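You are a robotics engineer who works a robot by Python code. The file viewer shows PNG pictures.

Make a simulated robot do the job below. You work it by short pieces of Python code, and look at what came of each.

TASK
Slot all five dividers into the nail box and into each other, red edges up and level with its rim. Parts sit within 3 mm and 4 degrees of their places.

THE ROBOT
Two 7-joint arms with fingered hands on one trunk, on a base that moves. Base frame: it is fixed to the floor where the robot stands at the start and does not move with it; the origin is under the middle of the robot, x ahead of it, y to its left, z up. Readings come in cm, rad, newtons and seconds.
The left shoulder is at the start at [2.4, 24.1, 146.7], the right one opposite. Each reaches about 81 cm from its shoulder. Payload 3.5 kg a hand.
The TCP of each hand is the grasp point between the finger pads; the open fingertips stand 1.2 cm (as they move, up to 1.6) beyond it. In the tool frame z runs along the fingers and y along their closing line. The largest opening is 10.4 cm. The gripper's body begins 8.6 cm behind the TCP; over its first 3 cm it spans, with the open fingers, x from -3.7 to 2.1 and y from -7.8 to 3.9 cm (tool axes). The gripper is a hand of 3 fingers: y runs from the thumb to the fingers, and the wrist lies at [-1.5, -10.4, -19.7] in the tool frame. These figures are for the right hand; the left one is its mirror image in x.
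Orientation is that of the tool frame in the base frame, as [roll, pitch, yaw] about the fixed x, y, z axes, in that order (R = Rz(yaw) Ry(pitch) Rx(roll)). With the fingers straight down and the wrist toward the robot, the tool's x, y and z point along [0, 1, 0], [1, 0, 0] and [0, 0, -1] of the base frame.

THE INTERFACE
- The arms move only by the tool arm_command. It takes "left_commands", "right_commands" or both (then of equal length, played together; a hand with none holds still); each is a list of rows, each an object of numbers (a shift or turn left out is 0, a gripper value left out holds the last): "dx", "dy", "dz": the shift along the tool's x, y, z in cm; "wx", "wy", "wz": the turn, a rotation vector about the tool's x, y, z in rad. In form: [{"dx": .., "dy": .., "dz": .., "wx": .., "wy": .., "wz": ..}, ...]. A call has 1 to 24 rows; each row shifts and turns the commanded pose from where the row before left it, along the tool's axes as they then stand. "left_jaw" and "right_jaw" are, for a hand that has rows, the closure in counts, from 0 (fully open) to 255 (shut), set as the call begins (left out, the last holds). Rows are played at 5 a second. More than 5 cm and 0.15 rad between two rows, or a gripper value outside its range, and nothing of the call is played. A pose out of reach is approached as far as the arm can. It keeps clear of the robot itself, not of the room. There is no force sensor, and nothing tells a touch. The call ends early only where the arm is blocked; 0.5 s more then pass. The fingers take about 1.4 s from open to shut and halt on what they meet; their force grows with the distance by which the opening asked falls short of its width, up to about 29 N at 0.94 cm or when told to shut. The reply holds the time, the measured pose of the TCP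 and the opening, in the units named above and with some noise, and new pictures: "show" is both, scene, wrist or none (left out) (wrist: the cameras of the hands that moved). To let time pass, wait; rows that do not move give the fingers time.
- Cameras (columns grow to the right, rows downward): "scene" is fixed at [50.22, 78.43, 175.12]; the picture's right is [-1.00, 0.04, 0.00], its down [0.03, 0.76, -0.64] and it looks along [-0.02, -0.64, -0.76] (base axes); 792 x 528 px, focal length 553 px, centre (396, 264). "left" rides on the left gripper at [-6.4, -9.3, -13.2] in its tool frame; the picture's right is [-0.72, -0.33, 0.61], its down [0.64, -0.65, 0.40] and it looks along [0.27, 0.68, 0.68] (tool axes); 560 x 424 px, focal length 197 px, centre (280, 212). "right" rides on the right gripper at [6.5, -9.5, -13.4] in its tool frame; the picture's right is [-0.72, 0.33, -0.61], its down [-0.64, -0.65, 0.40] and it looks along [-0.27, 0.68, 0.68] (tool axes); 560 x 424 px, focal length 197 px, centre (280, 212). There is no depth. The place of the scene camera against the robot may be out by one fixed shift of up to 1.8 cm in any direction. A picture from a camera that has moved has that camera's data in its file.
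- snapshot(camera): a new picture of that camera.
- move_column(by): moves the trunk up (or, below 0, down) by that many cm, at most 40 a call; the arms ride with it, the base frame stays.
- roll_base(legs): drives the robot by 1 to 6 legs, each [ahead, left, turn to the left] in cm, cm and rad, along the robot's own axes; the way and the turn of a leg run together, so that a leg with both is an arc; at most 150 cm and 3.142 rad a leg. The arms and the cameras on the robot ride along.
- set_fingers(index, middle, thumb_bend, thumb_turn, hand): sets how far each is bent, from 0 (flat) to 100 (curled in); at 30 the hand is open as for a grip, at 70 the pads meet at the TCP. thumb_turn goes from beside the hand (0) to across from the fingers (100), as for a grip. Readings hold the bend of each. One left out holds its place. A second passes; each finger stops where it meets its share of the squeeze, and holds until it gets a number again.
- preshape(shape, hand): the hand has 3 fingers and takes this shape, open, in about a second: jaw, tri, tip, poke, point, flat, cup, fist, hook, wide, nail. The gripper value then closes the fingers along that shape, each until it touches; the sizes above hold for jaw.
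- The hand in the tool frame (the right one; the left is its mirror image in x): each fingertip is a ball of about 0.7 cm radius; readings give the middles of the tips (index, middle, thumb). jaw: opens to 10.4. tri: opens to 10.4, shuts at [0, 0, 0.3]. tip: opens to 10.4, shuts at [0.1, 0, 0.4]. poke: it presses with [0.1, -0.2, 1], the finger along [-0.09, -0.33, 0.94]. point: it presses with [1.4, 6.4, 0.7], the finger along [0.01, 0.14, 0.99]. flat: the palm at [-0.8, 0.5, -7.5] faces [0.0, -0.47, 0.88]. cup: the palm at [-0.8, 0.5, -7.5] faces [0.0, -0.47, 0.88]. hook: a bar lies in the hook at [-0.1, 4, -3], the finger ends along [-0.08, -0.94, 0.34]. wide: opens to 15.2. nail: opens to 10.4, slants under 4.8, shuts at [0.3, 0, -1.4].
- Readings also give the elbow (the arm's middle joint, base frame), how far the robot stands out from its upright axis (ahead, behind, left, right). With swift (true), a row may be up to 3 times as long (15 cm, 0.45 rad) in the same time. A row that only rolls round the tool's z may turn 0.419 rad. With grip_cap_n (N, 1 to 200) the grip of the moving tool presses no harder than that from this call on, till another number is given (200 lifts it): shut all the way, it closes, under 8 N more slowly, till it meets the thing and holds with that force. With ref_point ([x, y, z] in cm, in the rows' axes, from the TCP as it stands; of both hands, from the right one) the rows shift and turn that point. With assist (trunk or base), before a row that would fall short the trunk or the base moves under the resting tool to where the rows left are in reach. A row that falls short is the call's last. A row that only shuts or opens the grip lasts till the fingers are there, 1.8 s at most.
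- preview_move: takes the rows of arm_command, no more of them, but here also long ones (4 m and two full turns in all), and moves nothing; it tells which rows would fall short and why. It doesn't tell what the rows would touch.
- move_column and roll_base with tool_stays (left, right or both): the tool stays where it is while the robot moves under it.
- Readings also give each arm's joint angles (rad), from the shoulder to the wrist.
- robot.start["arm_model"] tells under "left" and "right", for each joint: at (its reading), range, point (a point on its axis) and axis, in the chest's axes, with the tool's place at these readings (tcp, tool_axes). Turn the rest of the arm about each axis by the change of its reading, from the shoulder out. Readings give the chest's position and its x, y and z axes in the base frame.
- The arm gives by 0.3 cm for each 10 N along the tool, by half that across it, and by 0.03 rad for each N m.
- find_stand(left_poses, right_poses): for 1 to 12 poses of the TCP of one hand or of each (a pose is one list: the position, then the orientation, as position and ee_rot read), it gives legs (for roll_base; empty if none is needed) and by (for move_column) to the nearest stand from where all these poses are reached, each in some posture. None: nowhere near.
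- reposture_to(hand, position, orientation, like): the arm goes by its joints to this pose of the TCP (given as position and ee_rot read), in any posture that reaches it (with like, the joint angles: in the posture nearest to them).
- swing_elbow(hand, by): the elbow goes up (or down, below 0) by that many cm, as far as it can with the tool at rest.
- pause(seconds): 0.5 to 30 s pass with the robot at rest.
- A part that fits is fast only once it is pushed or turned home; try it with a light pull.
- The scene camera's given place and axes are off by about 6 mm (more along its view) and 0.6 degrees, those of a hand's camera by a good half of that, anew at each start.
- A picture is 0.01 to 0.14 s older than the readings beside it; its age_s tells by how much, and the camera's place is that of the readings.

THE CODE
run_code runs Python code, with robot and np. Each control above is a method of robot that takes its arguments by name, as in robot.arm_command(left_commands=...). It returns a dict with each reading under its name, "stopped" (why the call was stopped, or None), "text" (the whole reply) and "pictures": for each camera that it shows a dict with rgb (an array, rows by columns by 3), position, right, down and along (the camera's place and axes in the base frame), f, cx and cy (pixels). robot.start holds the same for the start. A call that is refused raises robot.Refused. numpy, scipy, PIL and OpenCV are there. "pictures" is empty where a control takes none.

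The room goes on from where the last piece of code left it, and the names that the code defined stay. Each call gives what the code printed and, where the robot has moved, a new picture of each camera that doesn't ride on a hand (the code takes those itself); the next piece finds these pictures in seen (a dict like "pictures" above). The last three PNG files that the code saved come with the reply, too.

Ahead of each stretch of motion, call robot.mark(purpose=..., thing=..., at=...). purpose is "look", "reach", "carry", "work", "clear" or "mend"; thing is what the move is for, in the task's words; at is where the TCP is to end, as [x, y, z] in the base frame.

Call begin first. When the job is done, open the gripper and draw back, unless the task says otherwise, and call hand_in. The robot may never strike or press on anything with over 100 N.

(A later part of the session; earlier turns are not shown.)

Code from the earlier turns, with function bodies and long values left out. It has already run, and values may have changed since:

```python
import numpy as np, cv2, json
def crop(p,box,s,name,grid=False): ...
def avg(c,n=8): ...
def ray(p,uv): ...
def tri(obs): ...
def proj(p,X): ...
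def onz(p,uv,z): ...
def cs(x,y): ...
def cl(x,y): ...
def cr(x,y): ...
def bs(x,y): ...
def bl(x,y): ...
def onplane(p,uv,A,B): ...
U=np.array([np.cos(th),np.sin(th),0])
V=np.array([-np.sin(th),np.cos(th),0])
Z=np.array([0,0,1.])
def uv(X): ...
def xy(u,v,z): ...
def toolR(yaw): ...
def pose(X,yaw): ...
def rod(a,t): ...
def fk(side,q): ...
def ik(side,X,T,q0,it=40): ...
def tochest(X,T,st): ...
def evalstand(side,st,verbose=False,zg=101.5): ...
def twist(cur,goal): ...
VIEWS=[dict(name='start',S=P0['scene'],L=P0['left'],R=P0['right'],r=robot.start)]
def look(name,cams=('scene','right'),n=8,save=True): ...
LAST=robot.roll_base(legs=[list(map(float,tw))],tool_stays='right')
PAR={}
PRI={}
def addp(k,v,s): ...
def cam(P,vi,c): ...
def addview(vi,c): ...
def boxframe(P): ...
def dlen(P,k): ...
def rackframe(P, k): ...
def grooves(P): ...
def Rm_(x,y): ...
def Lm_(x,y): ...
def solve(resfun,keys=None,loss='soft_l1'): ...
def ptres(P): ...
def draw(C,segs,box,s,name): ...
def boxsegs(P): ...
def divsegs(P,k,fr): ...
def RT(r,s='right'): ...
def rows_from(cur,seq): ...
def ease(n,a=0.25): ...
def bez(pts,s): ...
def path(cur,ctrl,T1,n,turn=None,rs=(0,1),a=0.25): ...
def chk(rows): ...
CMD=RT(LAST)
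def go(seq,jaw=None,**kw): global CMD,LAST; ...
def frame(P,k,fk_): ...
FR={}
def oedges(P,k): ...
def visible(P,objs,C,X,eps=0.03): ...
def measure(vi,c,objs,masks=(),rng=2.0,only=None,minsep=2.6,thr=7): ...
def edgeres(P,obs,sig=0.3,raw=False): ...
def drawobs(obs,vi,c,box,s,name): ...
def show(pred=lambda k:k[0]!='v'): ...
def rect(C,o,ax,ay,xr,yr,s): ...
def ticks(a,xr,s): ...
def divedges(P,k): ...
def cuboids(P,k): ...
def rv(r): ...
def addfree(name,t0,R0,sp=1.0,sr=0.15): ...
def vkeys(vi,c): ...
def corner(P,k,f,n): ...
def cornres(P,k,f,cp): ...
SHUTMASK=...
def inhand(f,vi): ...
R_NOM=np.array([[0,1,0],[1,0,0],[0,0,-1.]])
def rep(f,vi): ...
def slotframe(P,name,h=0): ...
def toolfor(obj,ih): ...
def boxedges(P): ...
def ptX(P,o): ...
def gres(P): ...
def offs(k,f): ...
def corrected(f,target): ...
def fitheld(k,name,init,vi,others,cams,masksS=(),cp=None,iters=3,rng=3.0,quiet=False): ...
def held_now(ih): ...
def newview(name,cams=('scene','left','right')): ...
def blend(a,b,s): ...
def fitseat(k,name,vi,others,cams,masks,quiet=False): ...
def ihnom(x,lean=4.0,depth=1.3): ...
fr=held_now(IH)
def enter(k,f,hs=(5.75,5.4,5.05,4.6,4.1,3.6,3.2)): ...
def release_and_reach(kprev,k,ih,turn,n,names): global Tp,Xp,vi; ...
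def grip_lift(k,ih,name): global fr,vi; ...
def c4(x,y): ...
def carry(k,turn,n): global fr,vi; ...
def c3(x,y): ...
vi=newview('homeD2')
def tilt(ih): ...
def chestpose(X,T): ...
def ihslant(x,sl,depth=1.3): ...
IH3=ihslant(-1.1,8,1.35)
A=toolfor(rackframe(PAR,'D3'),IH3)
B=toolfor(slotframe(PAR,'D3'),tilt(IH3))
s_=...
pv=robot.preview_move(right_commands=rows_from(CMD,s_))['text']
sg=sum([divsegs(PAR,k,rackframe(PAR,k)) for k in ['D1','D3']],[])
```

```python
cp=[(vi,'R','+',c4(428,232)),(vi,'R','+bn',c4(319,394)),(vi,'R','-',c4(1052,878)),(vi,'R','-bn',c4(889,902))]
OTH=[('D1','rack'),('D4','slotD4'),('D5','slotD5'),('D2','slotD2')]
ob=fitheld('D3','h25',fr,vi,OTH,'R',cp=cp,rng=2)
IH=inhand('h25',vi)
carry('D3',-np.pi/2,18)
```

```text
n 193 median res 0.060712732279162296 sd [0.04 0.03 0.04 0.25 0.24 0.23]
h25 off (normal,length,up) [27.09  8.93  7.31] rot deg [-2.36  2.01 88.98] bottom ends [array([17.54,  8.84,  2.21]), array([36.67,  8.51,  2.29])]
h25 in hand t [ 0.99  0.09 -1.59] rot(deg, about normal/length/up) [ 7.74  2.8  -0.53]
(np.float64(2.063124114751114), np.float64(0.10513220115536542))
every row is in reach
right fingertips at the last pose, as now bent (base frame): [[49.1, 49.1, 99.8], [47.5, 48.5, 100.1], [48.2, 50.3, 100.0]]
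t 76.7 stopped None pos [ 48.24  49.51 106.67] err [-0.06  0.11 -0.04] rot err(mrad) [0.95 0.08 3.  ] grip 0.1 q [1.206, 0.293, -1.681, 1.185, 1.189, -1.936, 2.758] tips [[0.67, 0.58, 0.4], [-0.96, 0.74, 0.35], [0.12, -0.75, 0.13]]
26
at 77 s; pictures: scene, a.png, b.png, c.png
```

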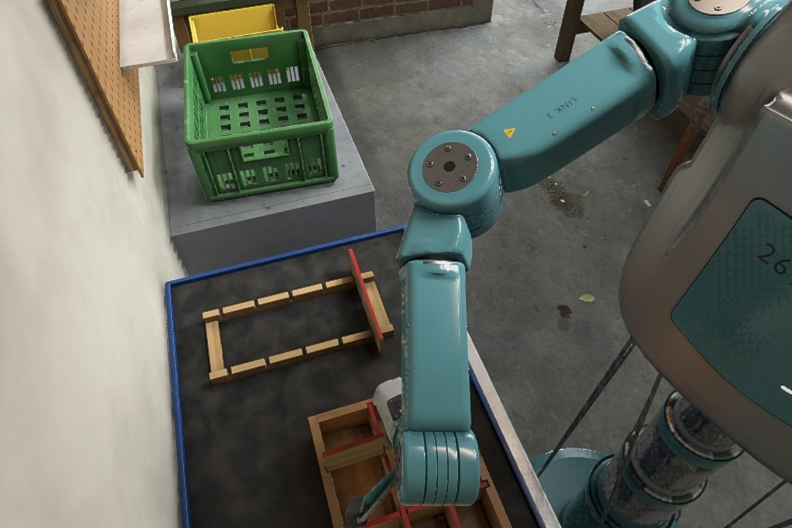

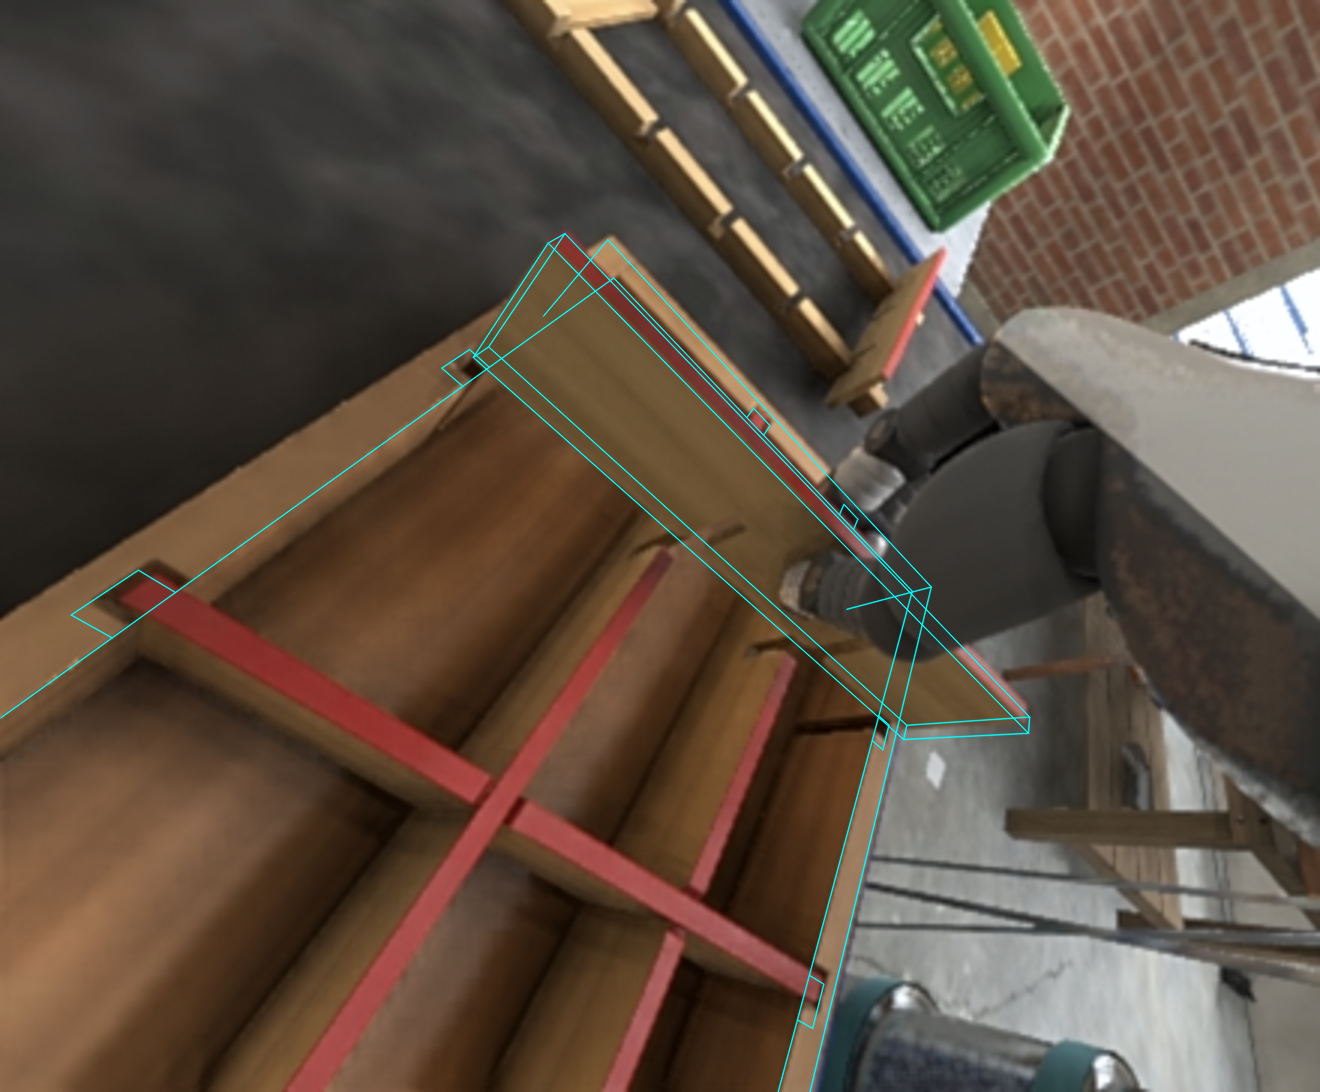

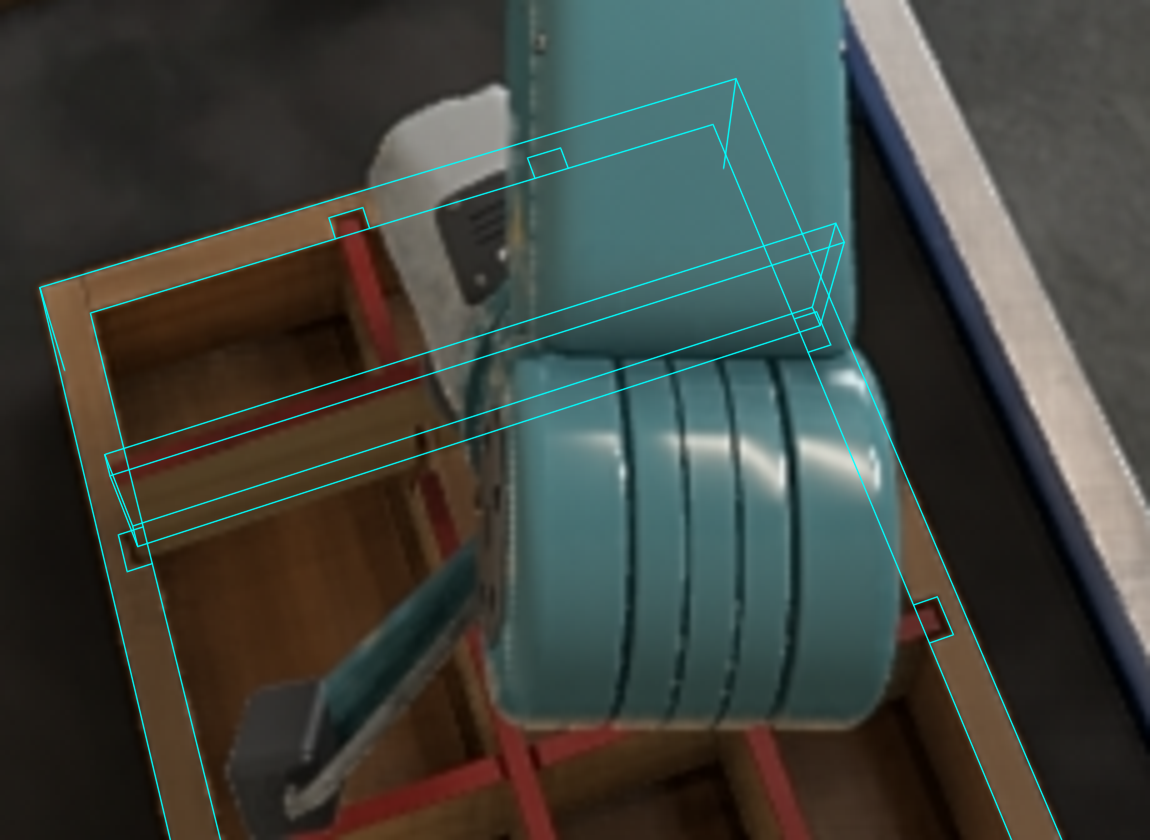

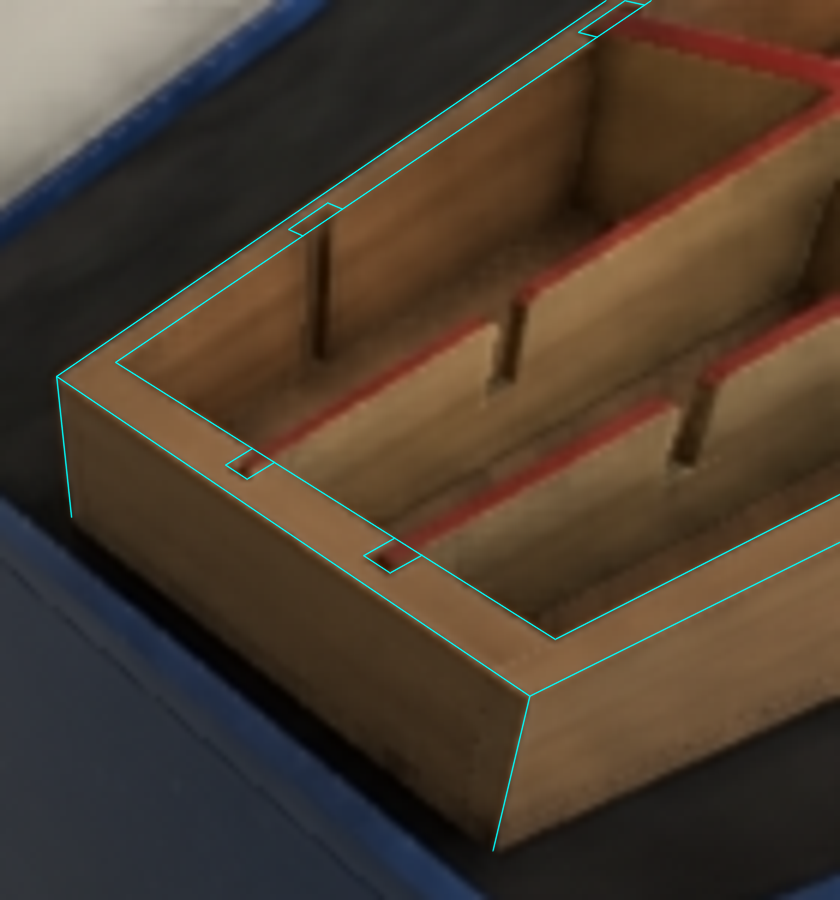

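```python
for k in vkeys(vi,'R'): PRI[k]=(0,PRI[k][1]*4)
gp=[(('gr',7,1),c3(150,561)),(('gr',7,2),c3(86,603)),(('gr',6,1),c3(827,971)),(('box',(1,0)),c3(611,234))]
solve(lambda P:np.concatenate([(proj(cam(P,vi,'R'),ptX(P,o))-np.array(q))/0.7 for o,q in gp]),vkeys(vi,'R'),loss=None)
cp=[(vi,'R','+',c3(558,236)),(vi,'R','+bn',c3(473,357)),(vi,'R','-',c3(1030,722)),(vi,'R','-bn',c3(905,737)),(vi,'S','+',(300+110/5,360+472/5))]
SM26=[np.array([(370,390),(385,372),(398,372),(398,240),(480,240),(485,510),(395,510),(392,490),(372,510),(368,528),(340,528),(345,493),(362,492),(392,465),(390,445),(380,428)])]
ob=fitheld('D3','h26',fr,vi,OTH,'RS',SM26,cp=cp,rng=2,iters=4)
show(lambda k:k in vkeys(vi,'R'))
drawobs(ob,vi,'R',(0,60,440,424),3,'a.png');drawobs(ob,vi,'S',(300,360,530,528),4,'b.png')
draw(cam(PAR,vi,'R'),boxsegs(PAR)+divsegs(PAR,'D3',FR['h26'](PAR)),(130,120,360,330),6,'c.png')
```

```text
n 162 median res 0.10486441794788044 sd [0.02 0.02 0.02 0.16 0.15 0.1 ]
h26 off (normal,length,up) [-0.26 -0.01  6.25] rot deg [0.44 0.46 1.12] bottom ends [array([-0.49,  9.6 ,  1.26]), array([-0.11, -9.53,  1.11])]
h26 in hand t [ 1.02 -0.05 -1.48] rot(deg, about normal/length/up) [8.19 3.14 0.44]
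v26Rt0=-0.1498±0.000, v26Rr0=0.0017±0.000, v26Rt1=0.2779±0.000, v26Rr1=0.0011±0.000, v26Rt2=-0.1792±0.000, v26Rr2=0.0027±0.000
at 77 s; pictures: a.png, b.png, c.png
```

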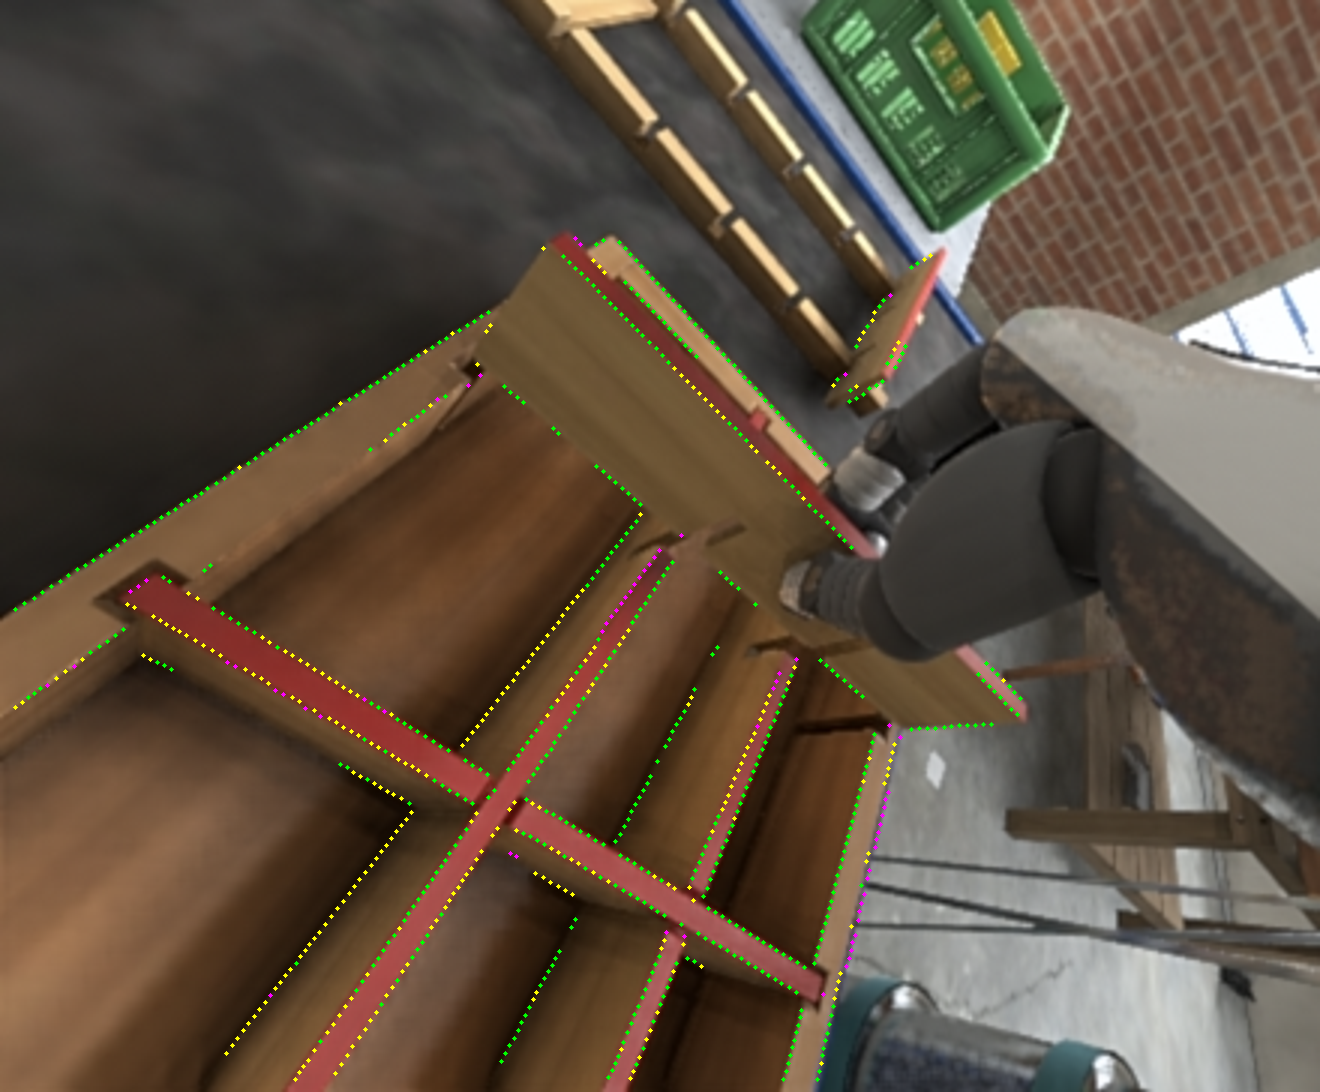

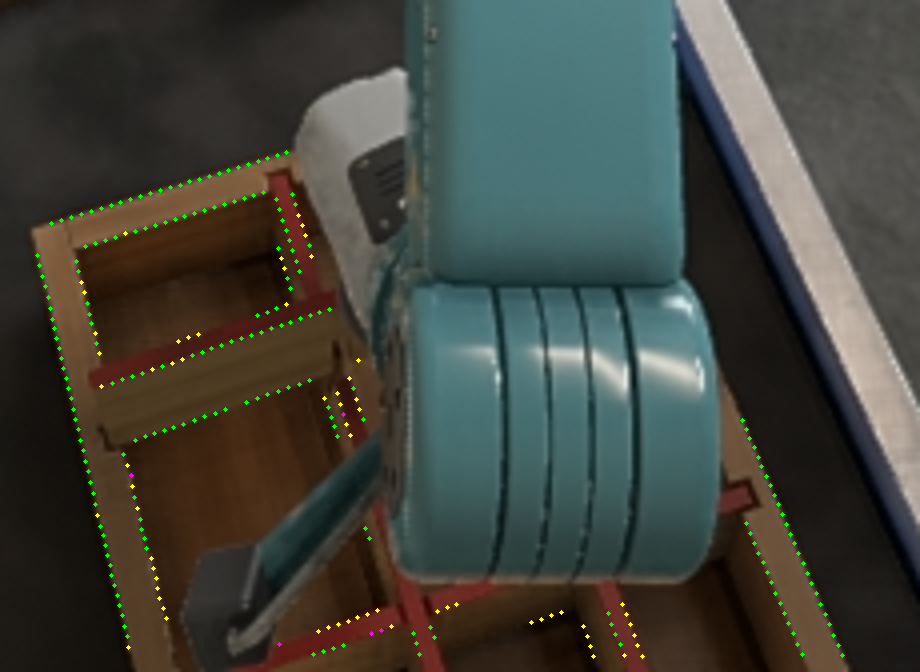

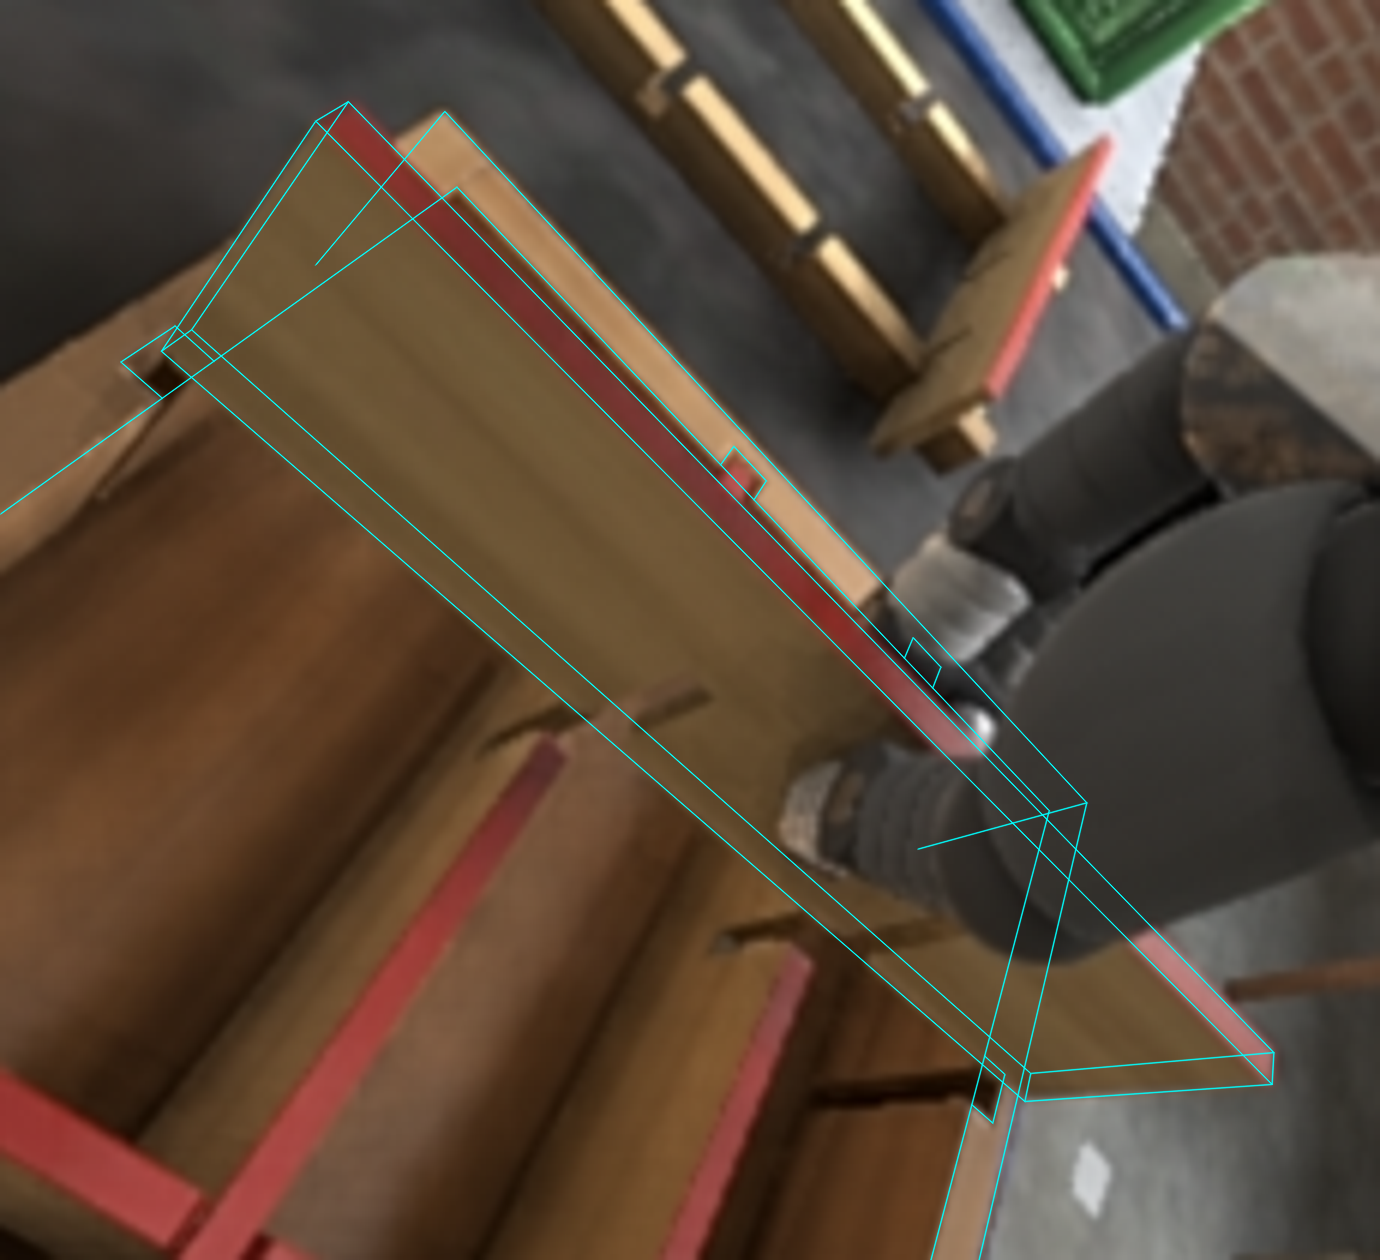

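```python
def inherit(vi,vj):
    for a,b in zip(vkeys(vi,'R'),vkeys(vj,'R')): PAR[a]=PAR[b];PRI[a]=(PAR[b],0.1 if 'Rt' in a else 0.003)
IH=inhand('h26',26)
X1,T1=corrected('h26',slotframe(PAR,'D3',5.65))
go(path(CMD,[X1],T1,3,a=0.4))
vi=newview('lowD3',('scene','right'));print(vi);inherit(vi,26)
ob=fitheld('D3','h27',held_now(IH),vi,OTH,'RS',[SM26[0]+[0,1]],rng=1.8,iters=4)
drawobs(ob,vi,'R',(0,60,440,424),3,'a.png');drawobs(ob,vi,'S',(300,360,530,528),4,'b.png')
```

```text
t 77.7 stopped None pos [ 48.49  49.15 106.22] err [ 0.13 -0.01  0.1 ] rot err(mrad) [ 2.28 -4.38 -0.28] grip 0.1 q [1.196, 0.286, -1.679, 1.154, 1.187, -1.932, 2.756] tips [[0.67, 0.58, 0.4], [-0.96, 0.74, 0.35], [0.12, -0.75, 0.13]]
27
n 80 median res 0.07943458498458042 sd [0.04 0.18 0.05 0.39 0.2  0.37]
h27 off (normal,length,up) [-0.33  0.56  6.63] rot deg [ 0.48 -0.31  0.16] bottom ends [array([-0.33, 10.17,  1.65]), array([-0.28, -8.96,  1.49])]
h27 in hand t [ 1.32 -0.51 -2.4 ] rot(deg, about normal/length/up) [8.41 2.8  0.76]
at 78 s; pictures: scene, a.png, b.png
```

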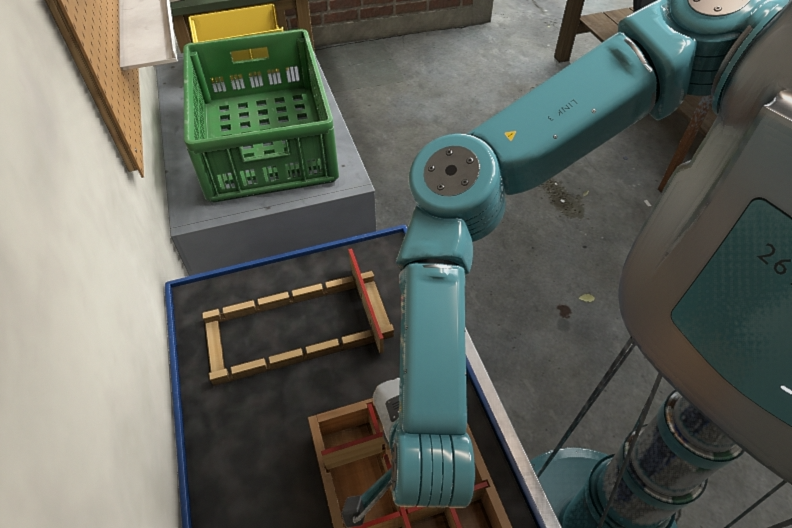

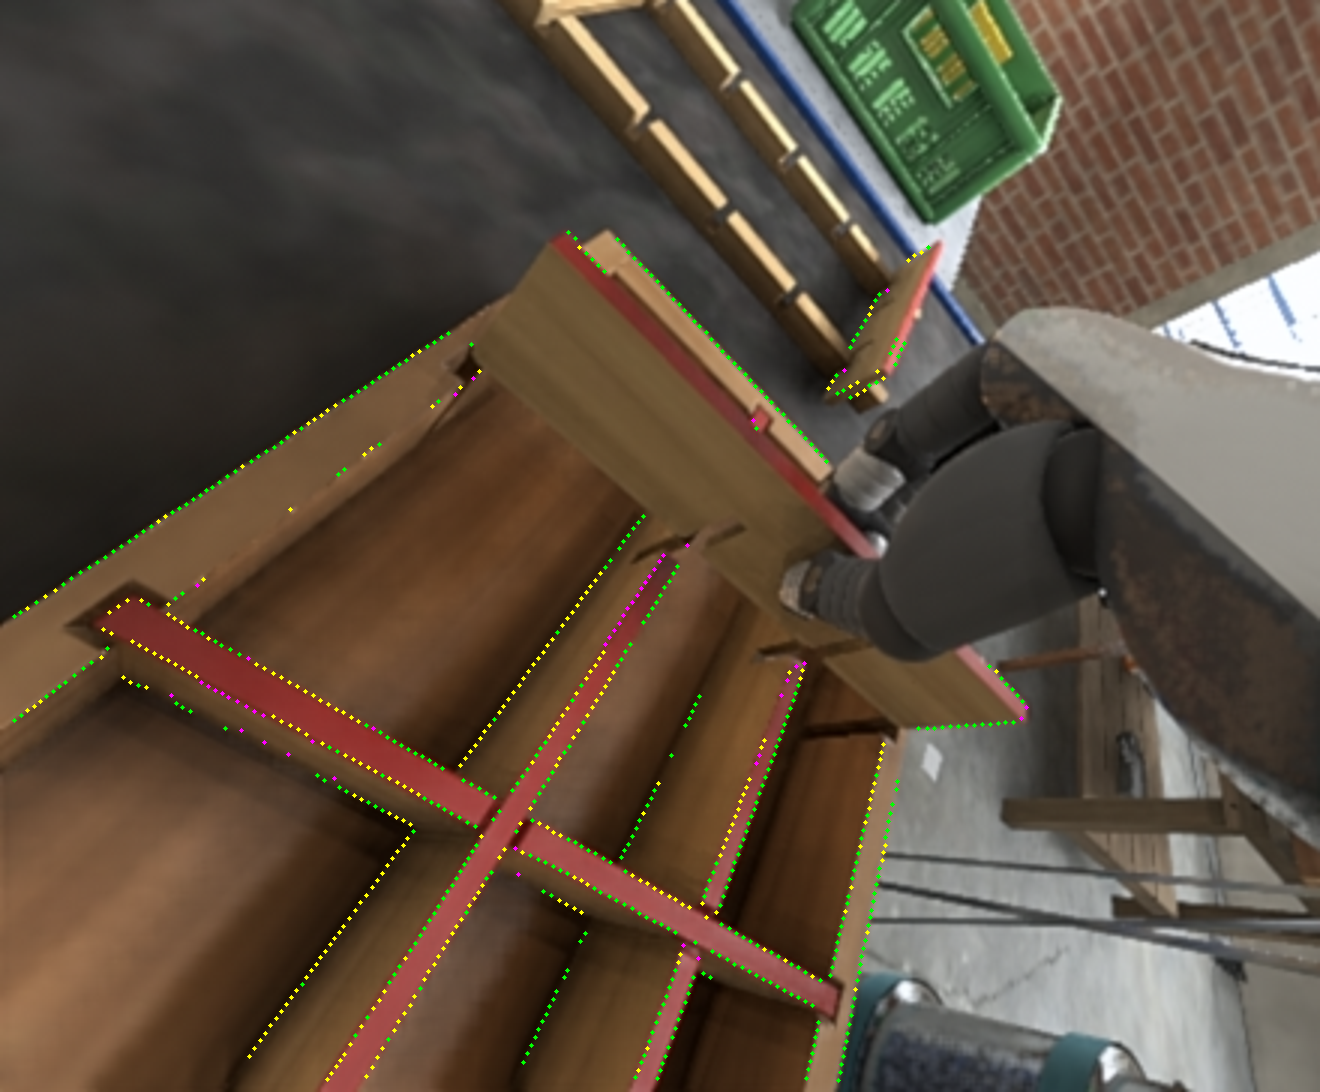

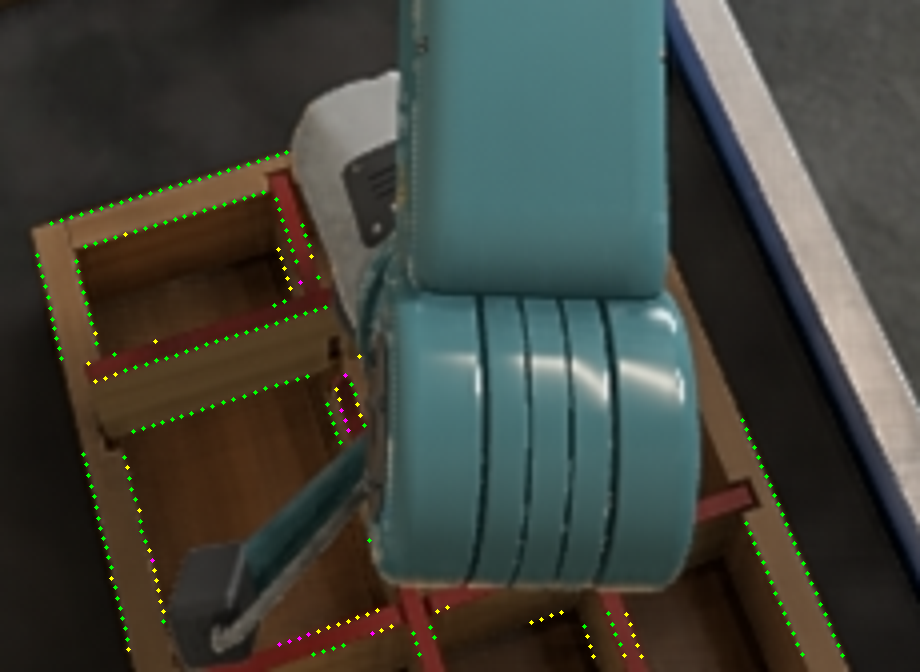

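```python
def camRT(vi):
    C=cam(PAR,vi,'R');return C['position'],np.stack([C['right'],C['down'],C['along']],1)
def via_cam(f,vj,vi):
    t,Rm=FR[f](PAR);a,A=camRT(vj);b,B=camRT(vi);D=B@A.T;return b+D@(t-a),D@Rm
f0=via_cam('h26',26,27)
addfree('h27',*f0);offs('D3','h27')
cp=[(27,'R','+',c3(558,236)),(27,'R','+bn',c3(472,355)),(27,'R','-',c3(1027,715)),(27,'R','-bn',c3(903,731))]
ob=fitheld('D3','h27',f0,27,OTH,'RS',[SM26[0]+[0,1]],rng=1.5,iters=2)
drawobs(ob,27,'R',(130,120,360,330),5,'a.png');drawobs(ob,27,'S',(300,400,400,490),8,'b.png')
draw(cam(PAR,27,'R'),boxsegs(PAR)+divsegs(PAR,'D3',FR['h27'](PAR)),(130,120,360,330),5,'c.png')
```

```text
h27 off (normal,length,up) [0.04 0.05 5.72] rot deg [ 0.23 -0.03 -0.02] bottom ends [array([0.04, 9.63, 0.69]), array([ 0.04, -9.5 ,  0.61])]
n 152 median res 0.07505957115939316 sd [0.03 0.14 0.04 0.31 0.17 0.27]
h27 off (normal,length,up) [ 0.03 -0.    5.72] rot deg [ 0.31 -0.07  0.12] bottom ends [array([0.02, 9.59, 0.7 ]), array([ 0.06, -9.54,  0.6 ])]
h27 in hand t [ 0.89 -0.19 -1.4 ] rot(deg, about normal/length/up) [8.24 3.04 0.74]
at 78 s; pictures: a.png, b.png, c.png
```

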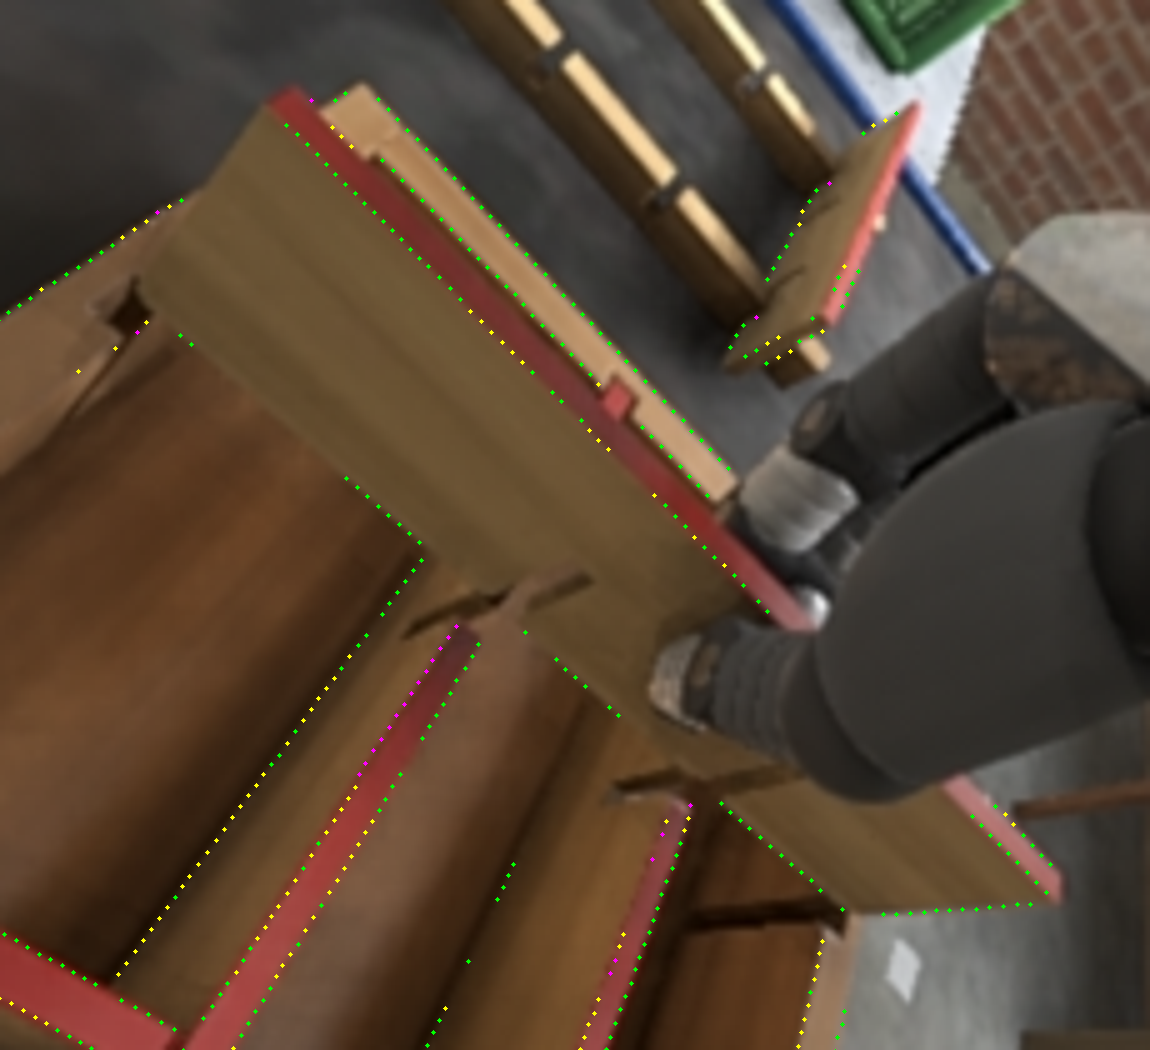

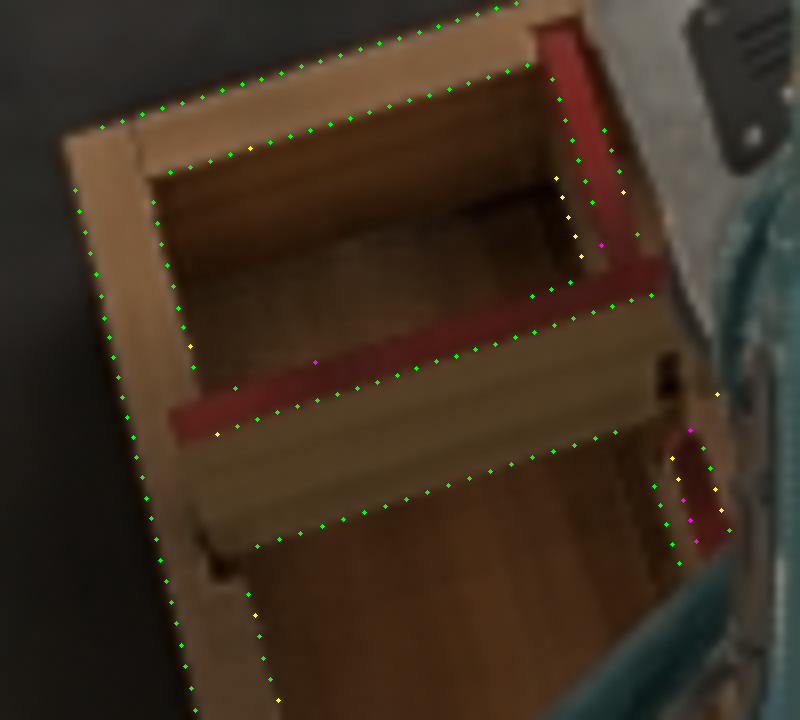

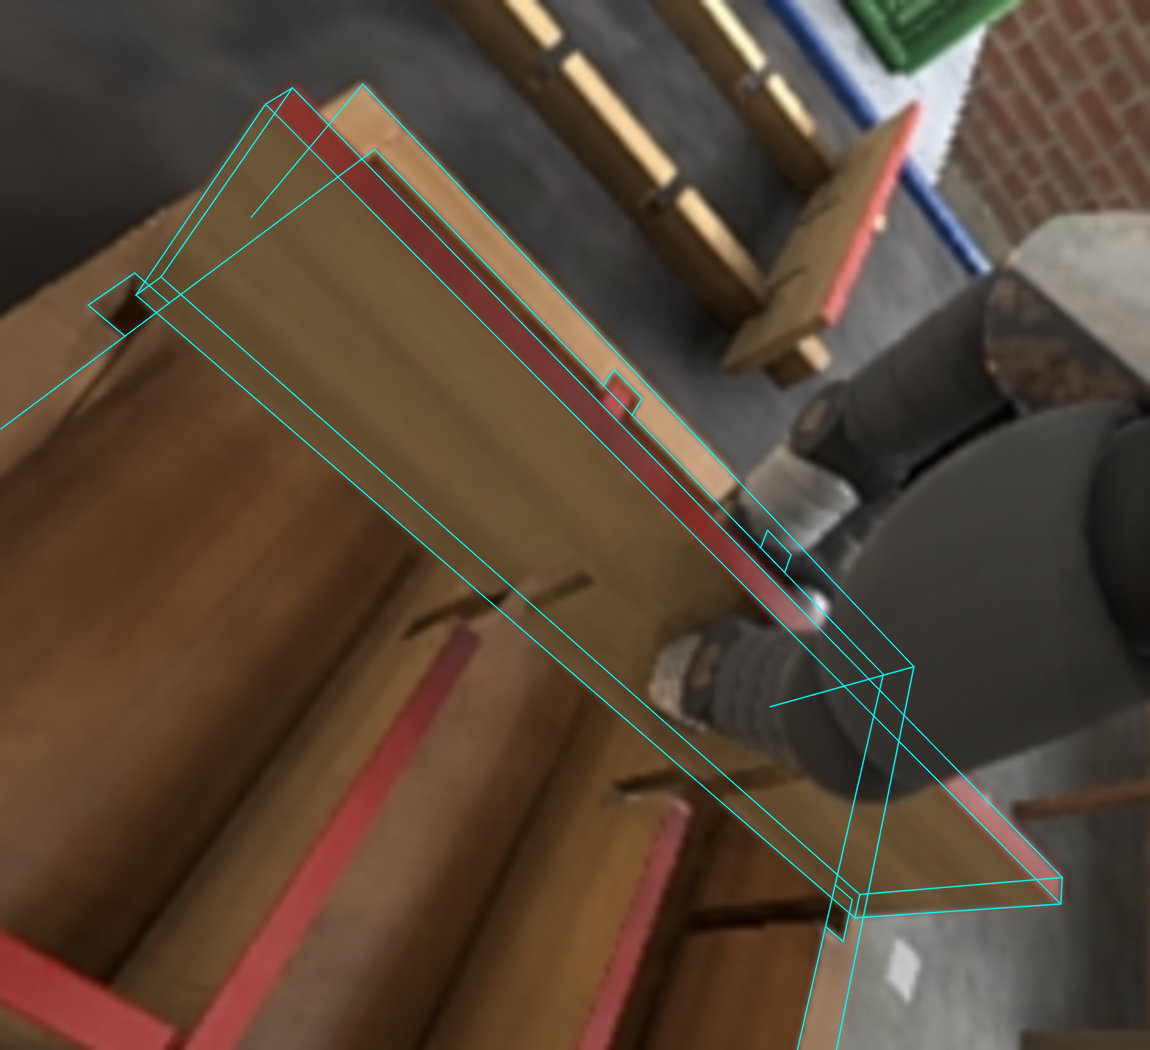

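```python
B=blend(CMD,corrected('h27',slotframe(PAR,'D3',5.72)),0.5)
go([(B[0]-z*Z,B[1]) for z in (0.3,0.7,1.1,1.6,2.1,2.5)])
vi=newview('inD3',('scene','right'));print(vi);inherit(vi,27)
def camfit(vi,objs):
    for it in range(3):
        o_=measure(vi,'R',objs,SHUTMASK,rng=2.5 if it<2 else 1.5,only=[k for k,f in objs if not f.startswith('h')]);solve(lambda P:edgeres(P,o_),vkeys(vi,'R'))
addfree('h28',*via_cam('h27',27,vi));camfit(vi,[('box','box'),('D3','h28')]+OTH)
f0=via_cam('h27',27,vi)
ob=fitheld('D3','h28',f0,vi,OTH,'RS',[SM26[0]+[0,6]],rng=1.5,iters=2)
drawobs(ob,vi,'R',(0,60,440,424),3,'a.png')
```

```text
t 79.4 stopped None pos [ 48.51  49.37 103.6 ] err [ 0.16  0.19 -0.03] rot err(mrad) [ 3.54 -3.77 -3.52] grip 0.02 q [1.152, 0.248, -1.689, 1.063, 1.157, -1.881, 2.73] tips [[0.51, 0.63, 0.24], [-1.29, 0.73, 0.42], [-0.15, -0.83, 0.23]]
28
n 169 median res 0.16287299952318524 sd [0.01 0.02 0.02 0.16 0.16 0.11]
h28 off (normal,length,up) [-0.05  0.04  3.31] rot deg [-0.52  0.16 -0.86] bottom ends [array([ 0.08,  9.56, -1.84]), array([-0.2 , -9.57, -1.67])]
h28 in hand t [ 0.82 -0.06 -1.6 ] rot(deg, about normal/length/up) [7.56 3.2  0.04]
at 79 s; pictures: scene, a.png
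```

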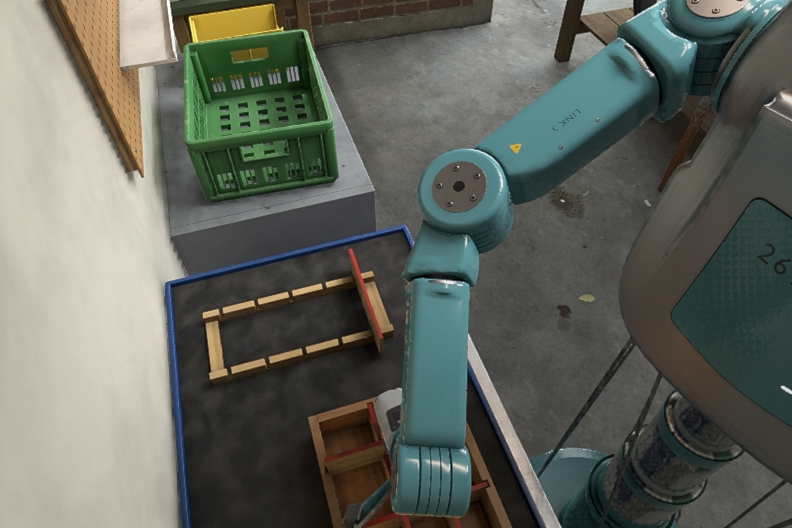

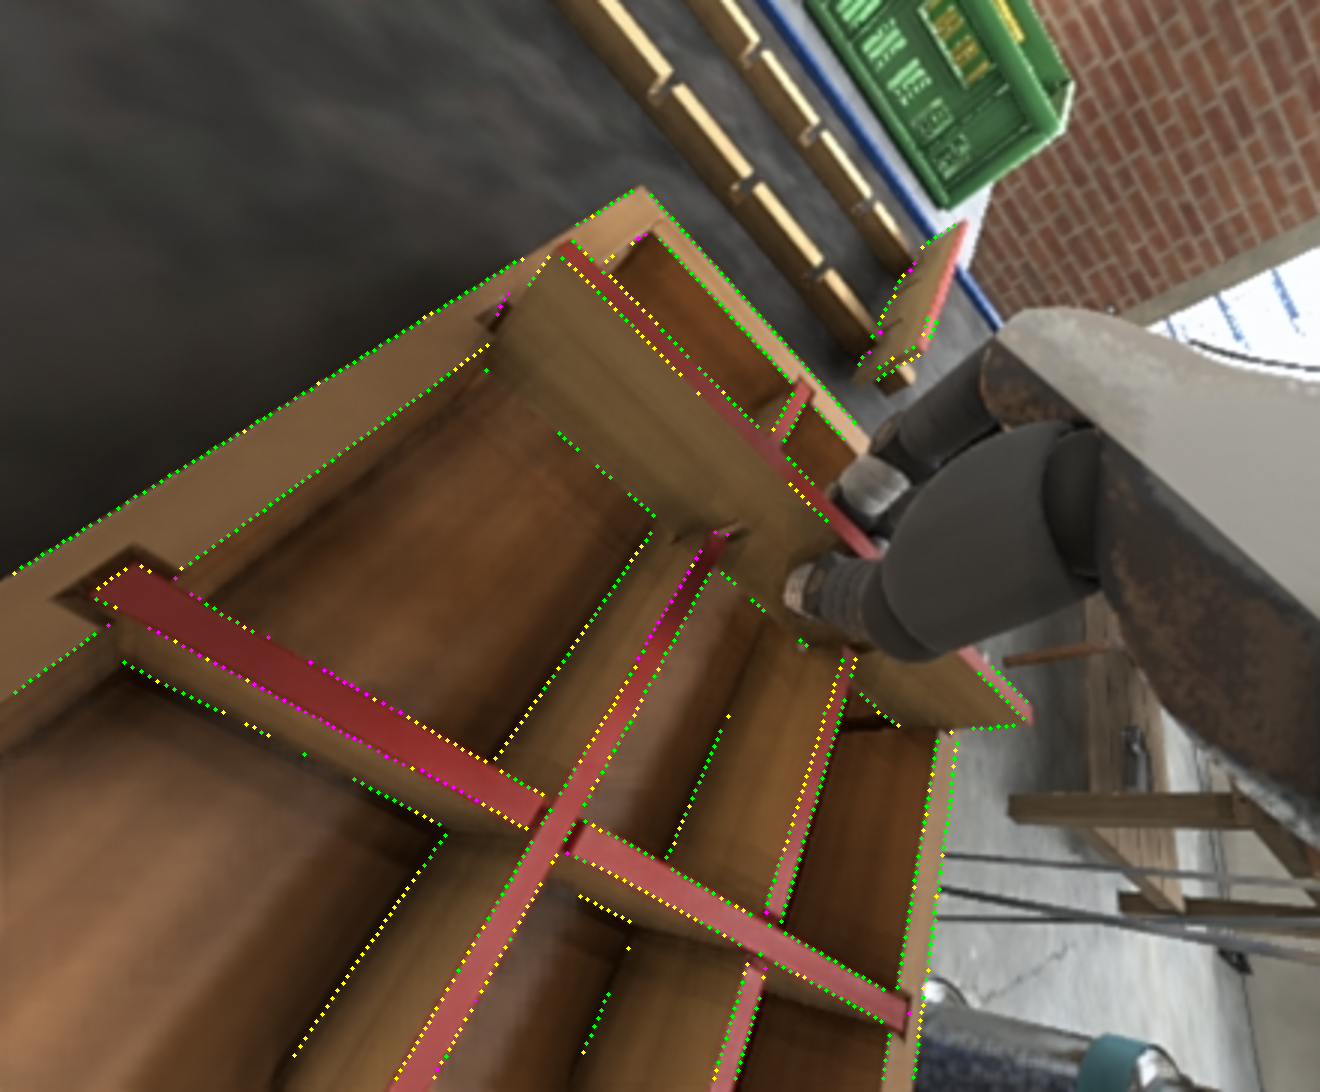

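```python
X1=CMD[0]-3.4*Z-0.12*U-0.1*V
seq=path(CMD,[CMD[0]-0.5*Z-0.12*U-0.1*V,X1],CMD[1],6,a=0.35)
robot.mark(purpose='work',thing='short divider for the end grooves near the rack',at=list(map(float,seq[-1][0])))
go(seq)
vi=newview('homeD3',('scene','right'));print(vi);inherit(vi,28)
ob=fitseat('D3','s29',vi,OTH,'RS',{'R':SHUTMASK,'S':[SM26[0]+[0,10],SM26[0]+[2,16]]})
crop(VIEWS[vi]['R'],(0,40,440,424),3,'a.png');drawobs(ob,vi,'R',(130,90,380,340),5,'b.png')
```

```text
t 81.0 stopped None pos [ 48.41  49.36 100.43] err [0.15 0.31 0.2 ] rot err(mrad) [ 3.7  -0.61 -3.66] grip 0.13 q [1.096, 0.19, -1.7, 0.922, 1.121, -1.808, 2.677] tips [[0.51, 0.63, 0.24], [-0.97, 0.72, 0.37], [0.05, -0.76, 0.18]]
29
D3 n 96 top ends vs slot [array([-0.01,  9.75,  0.02]), array([-0.05, -9.75,  0.09])]
at 81 s; pictures: scene, a.png, b.png
```

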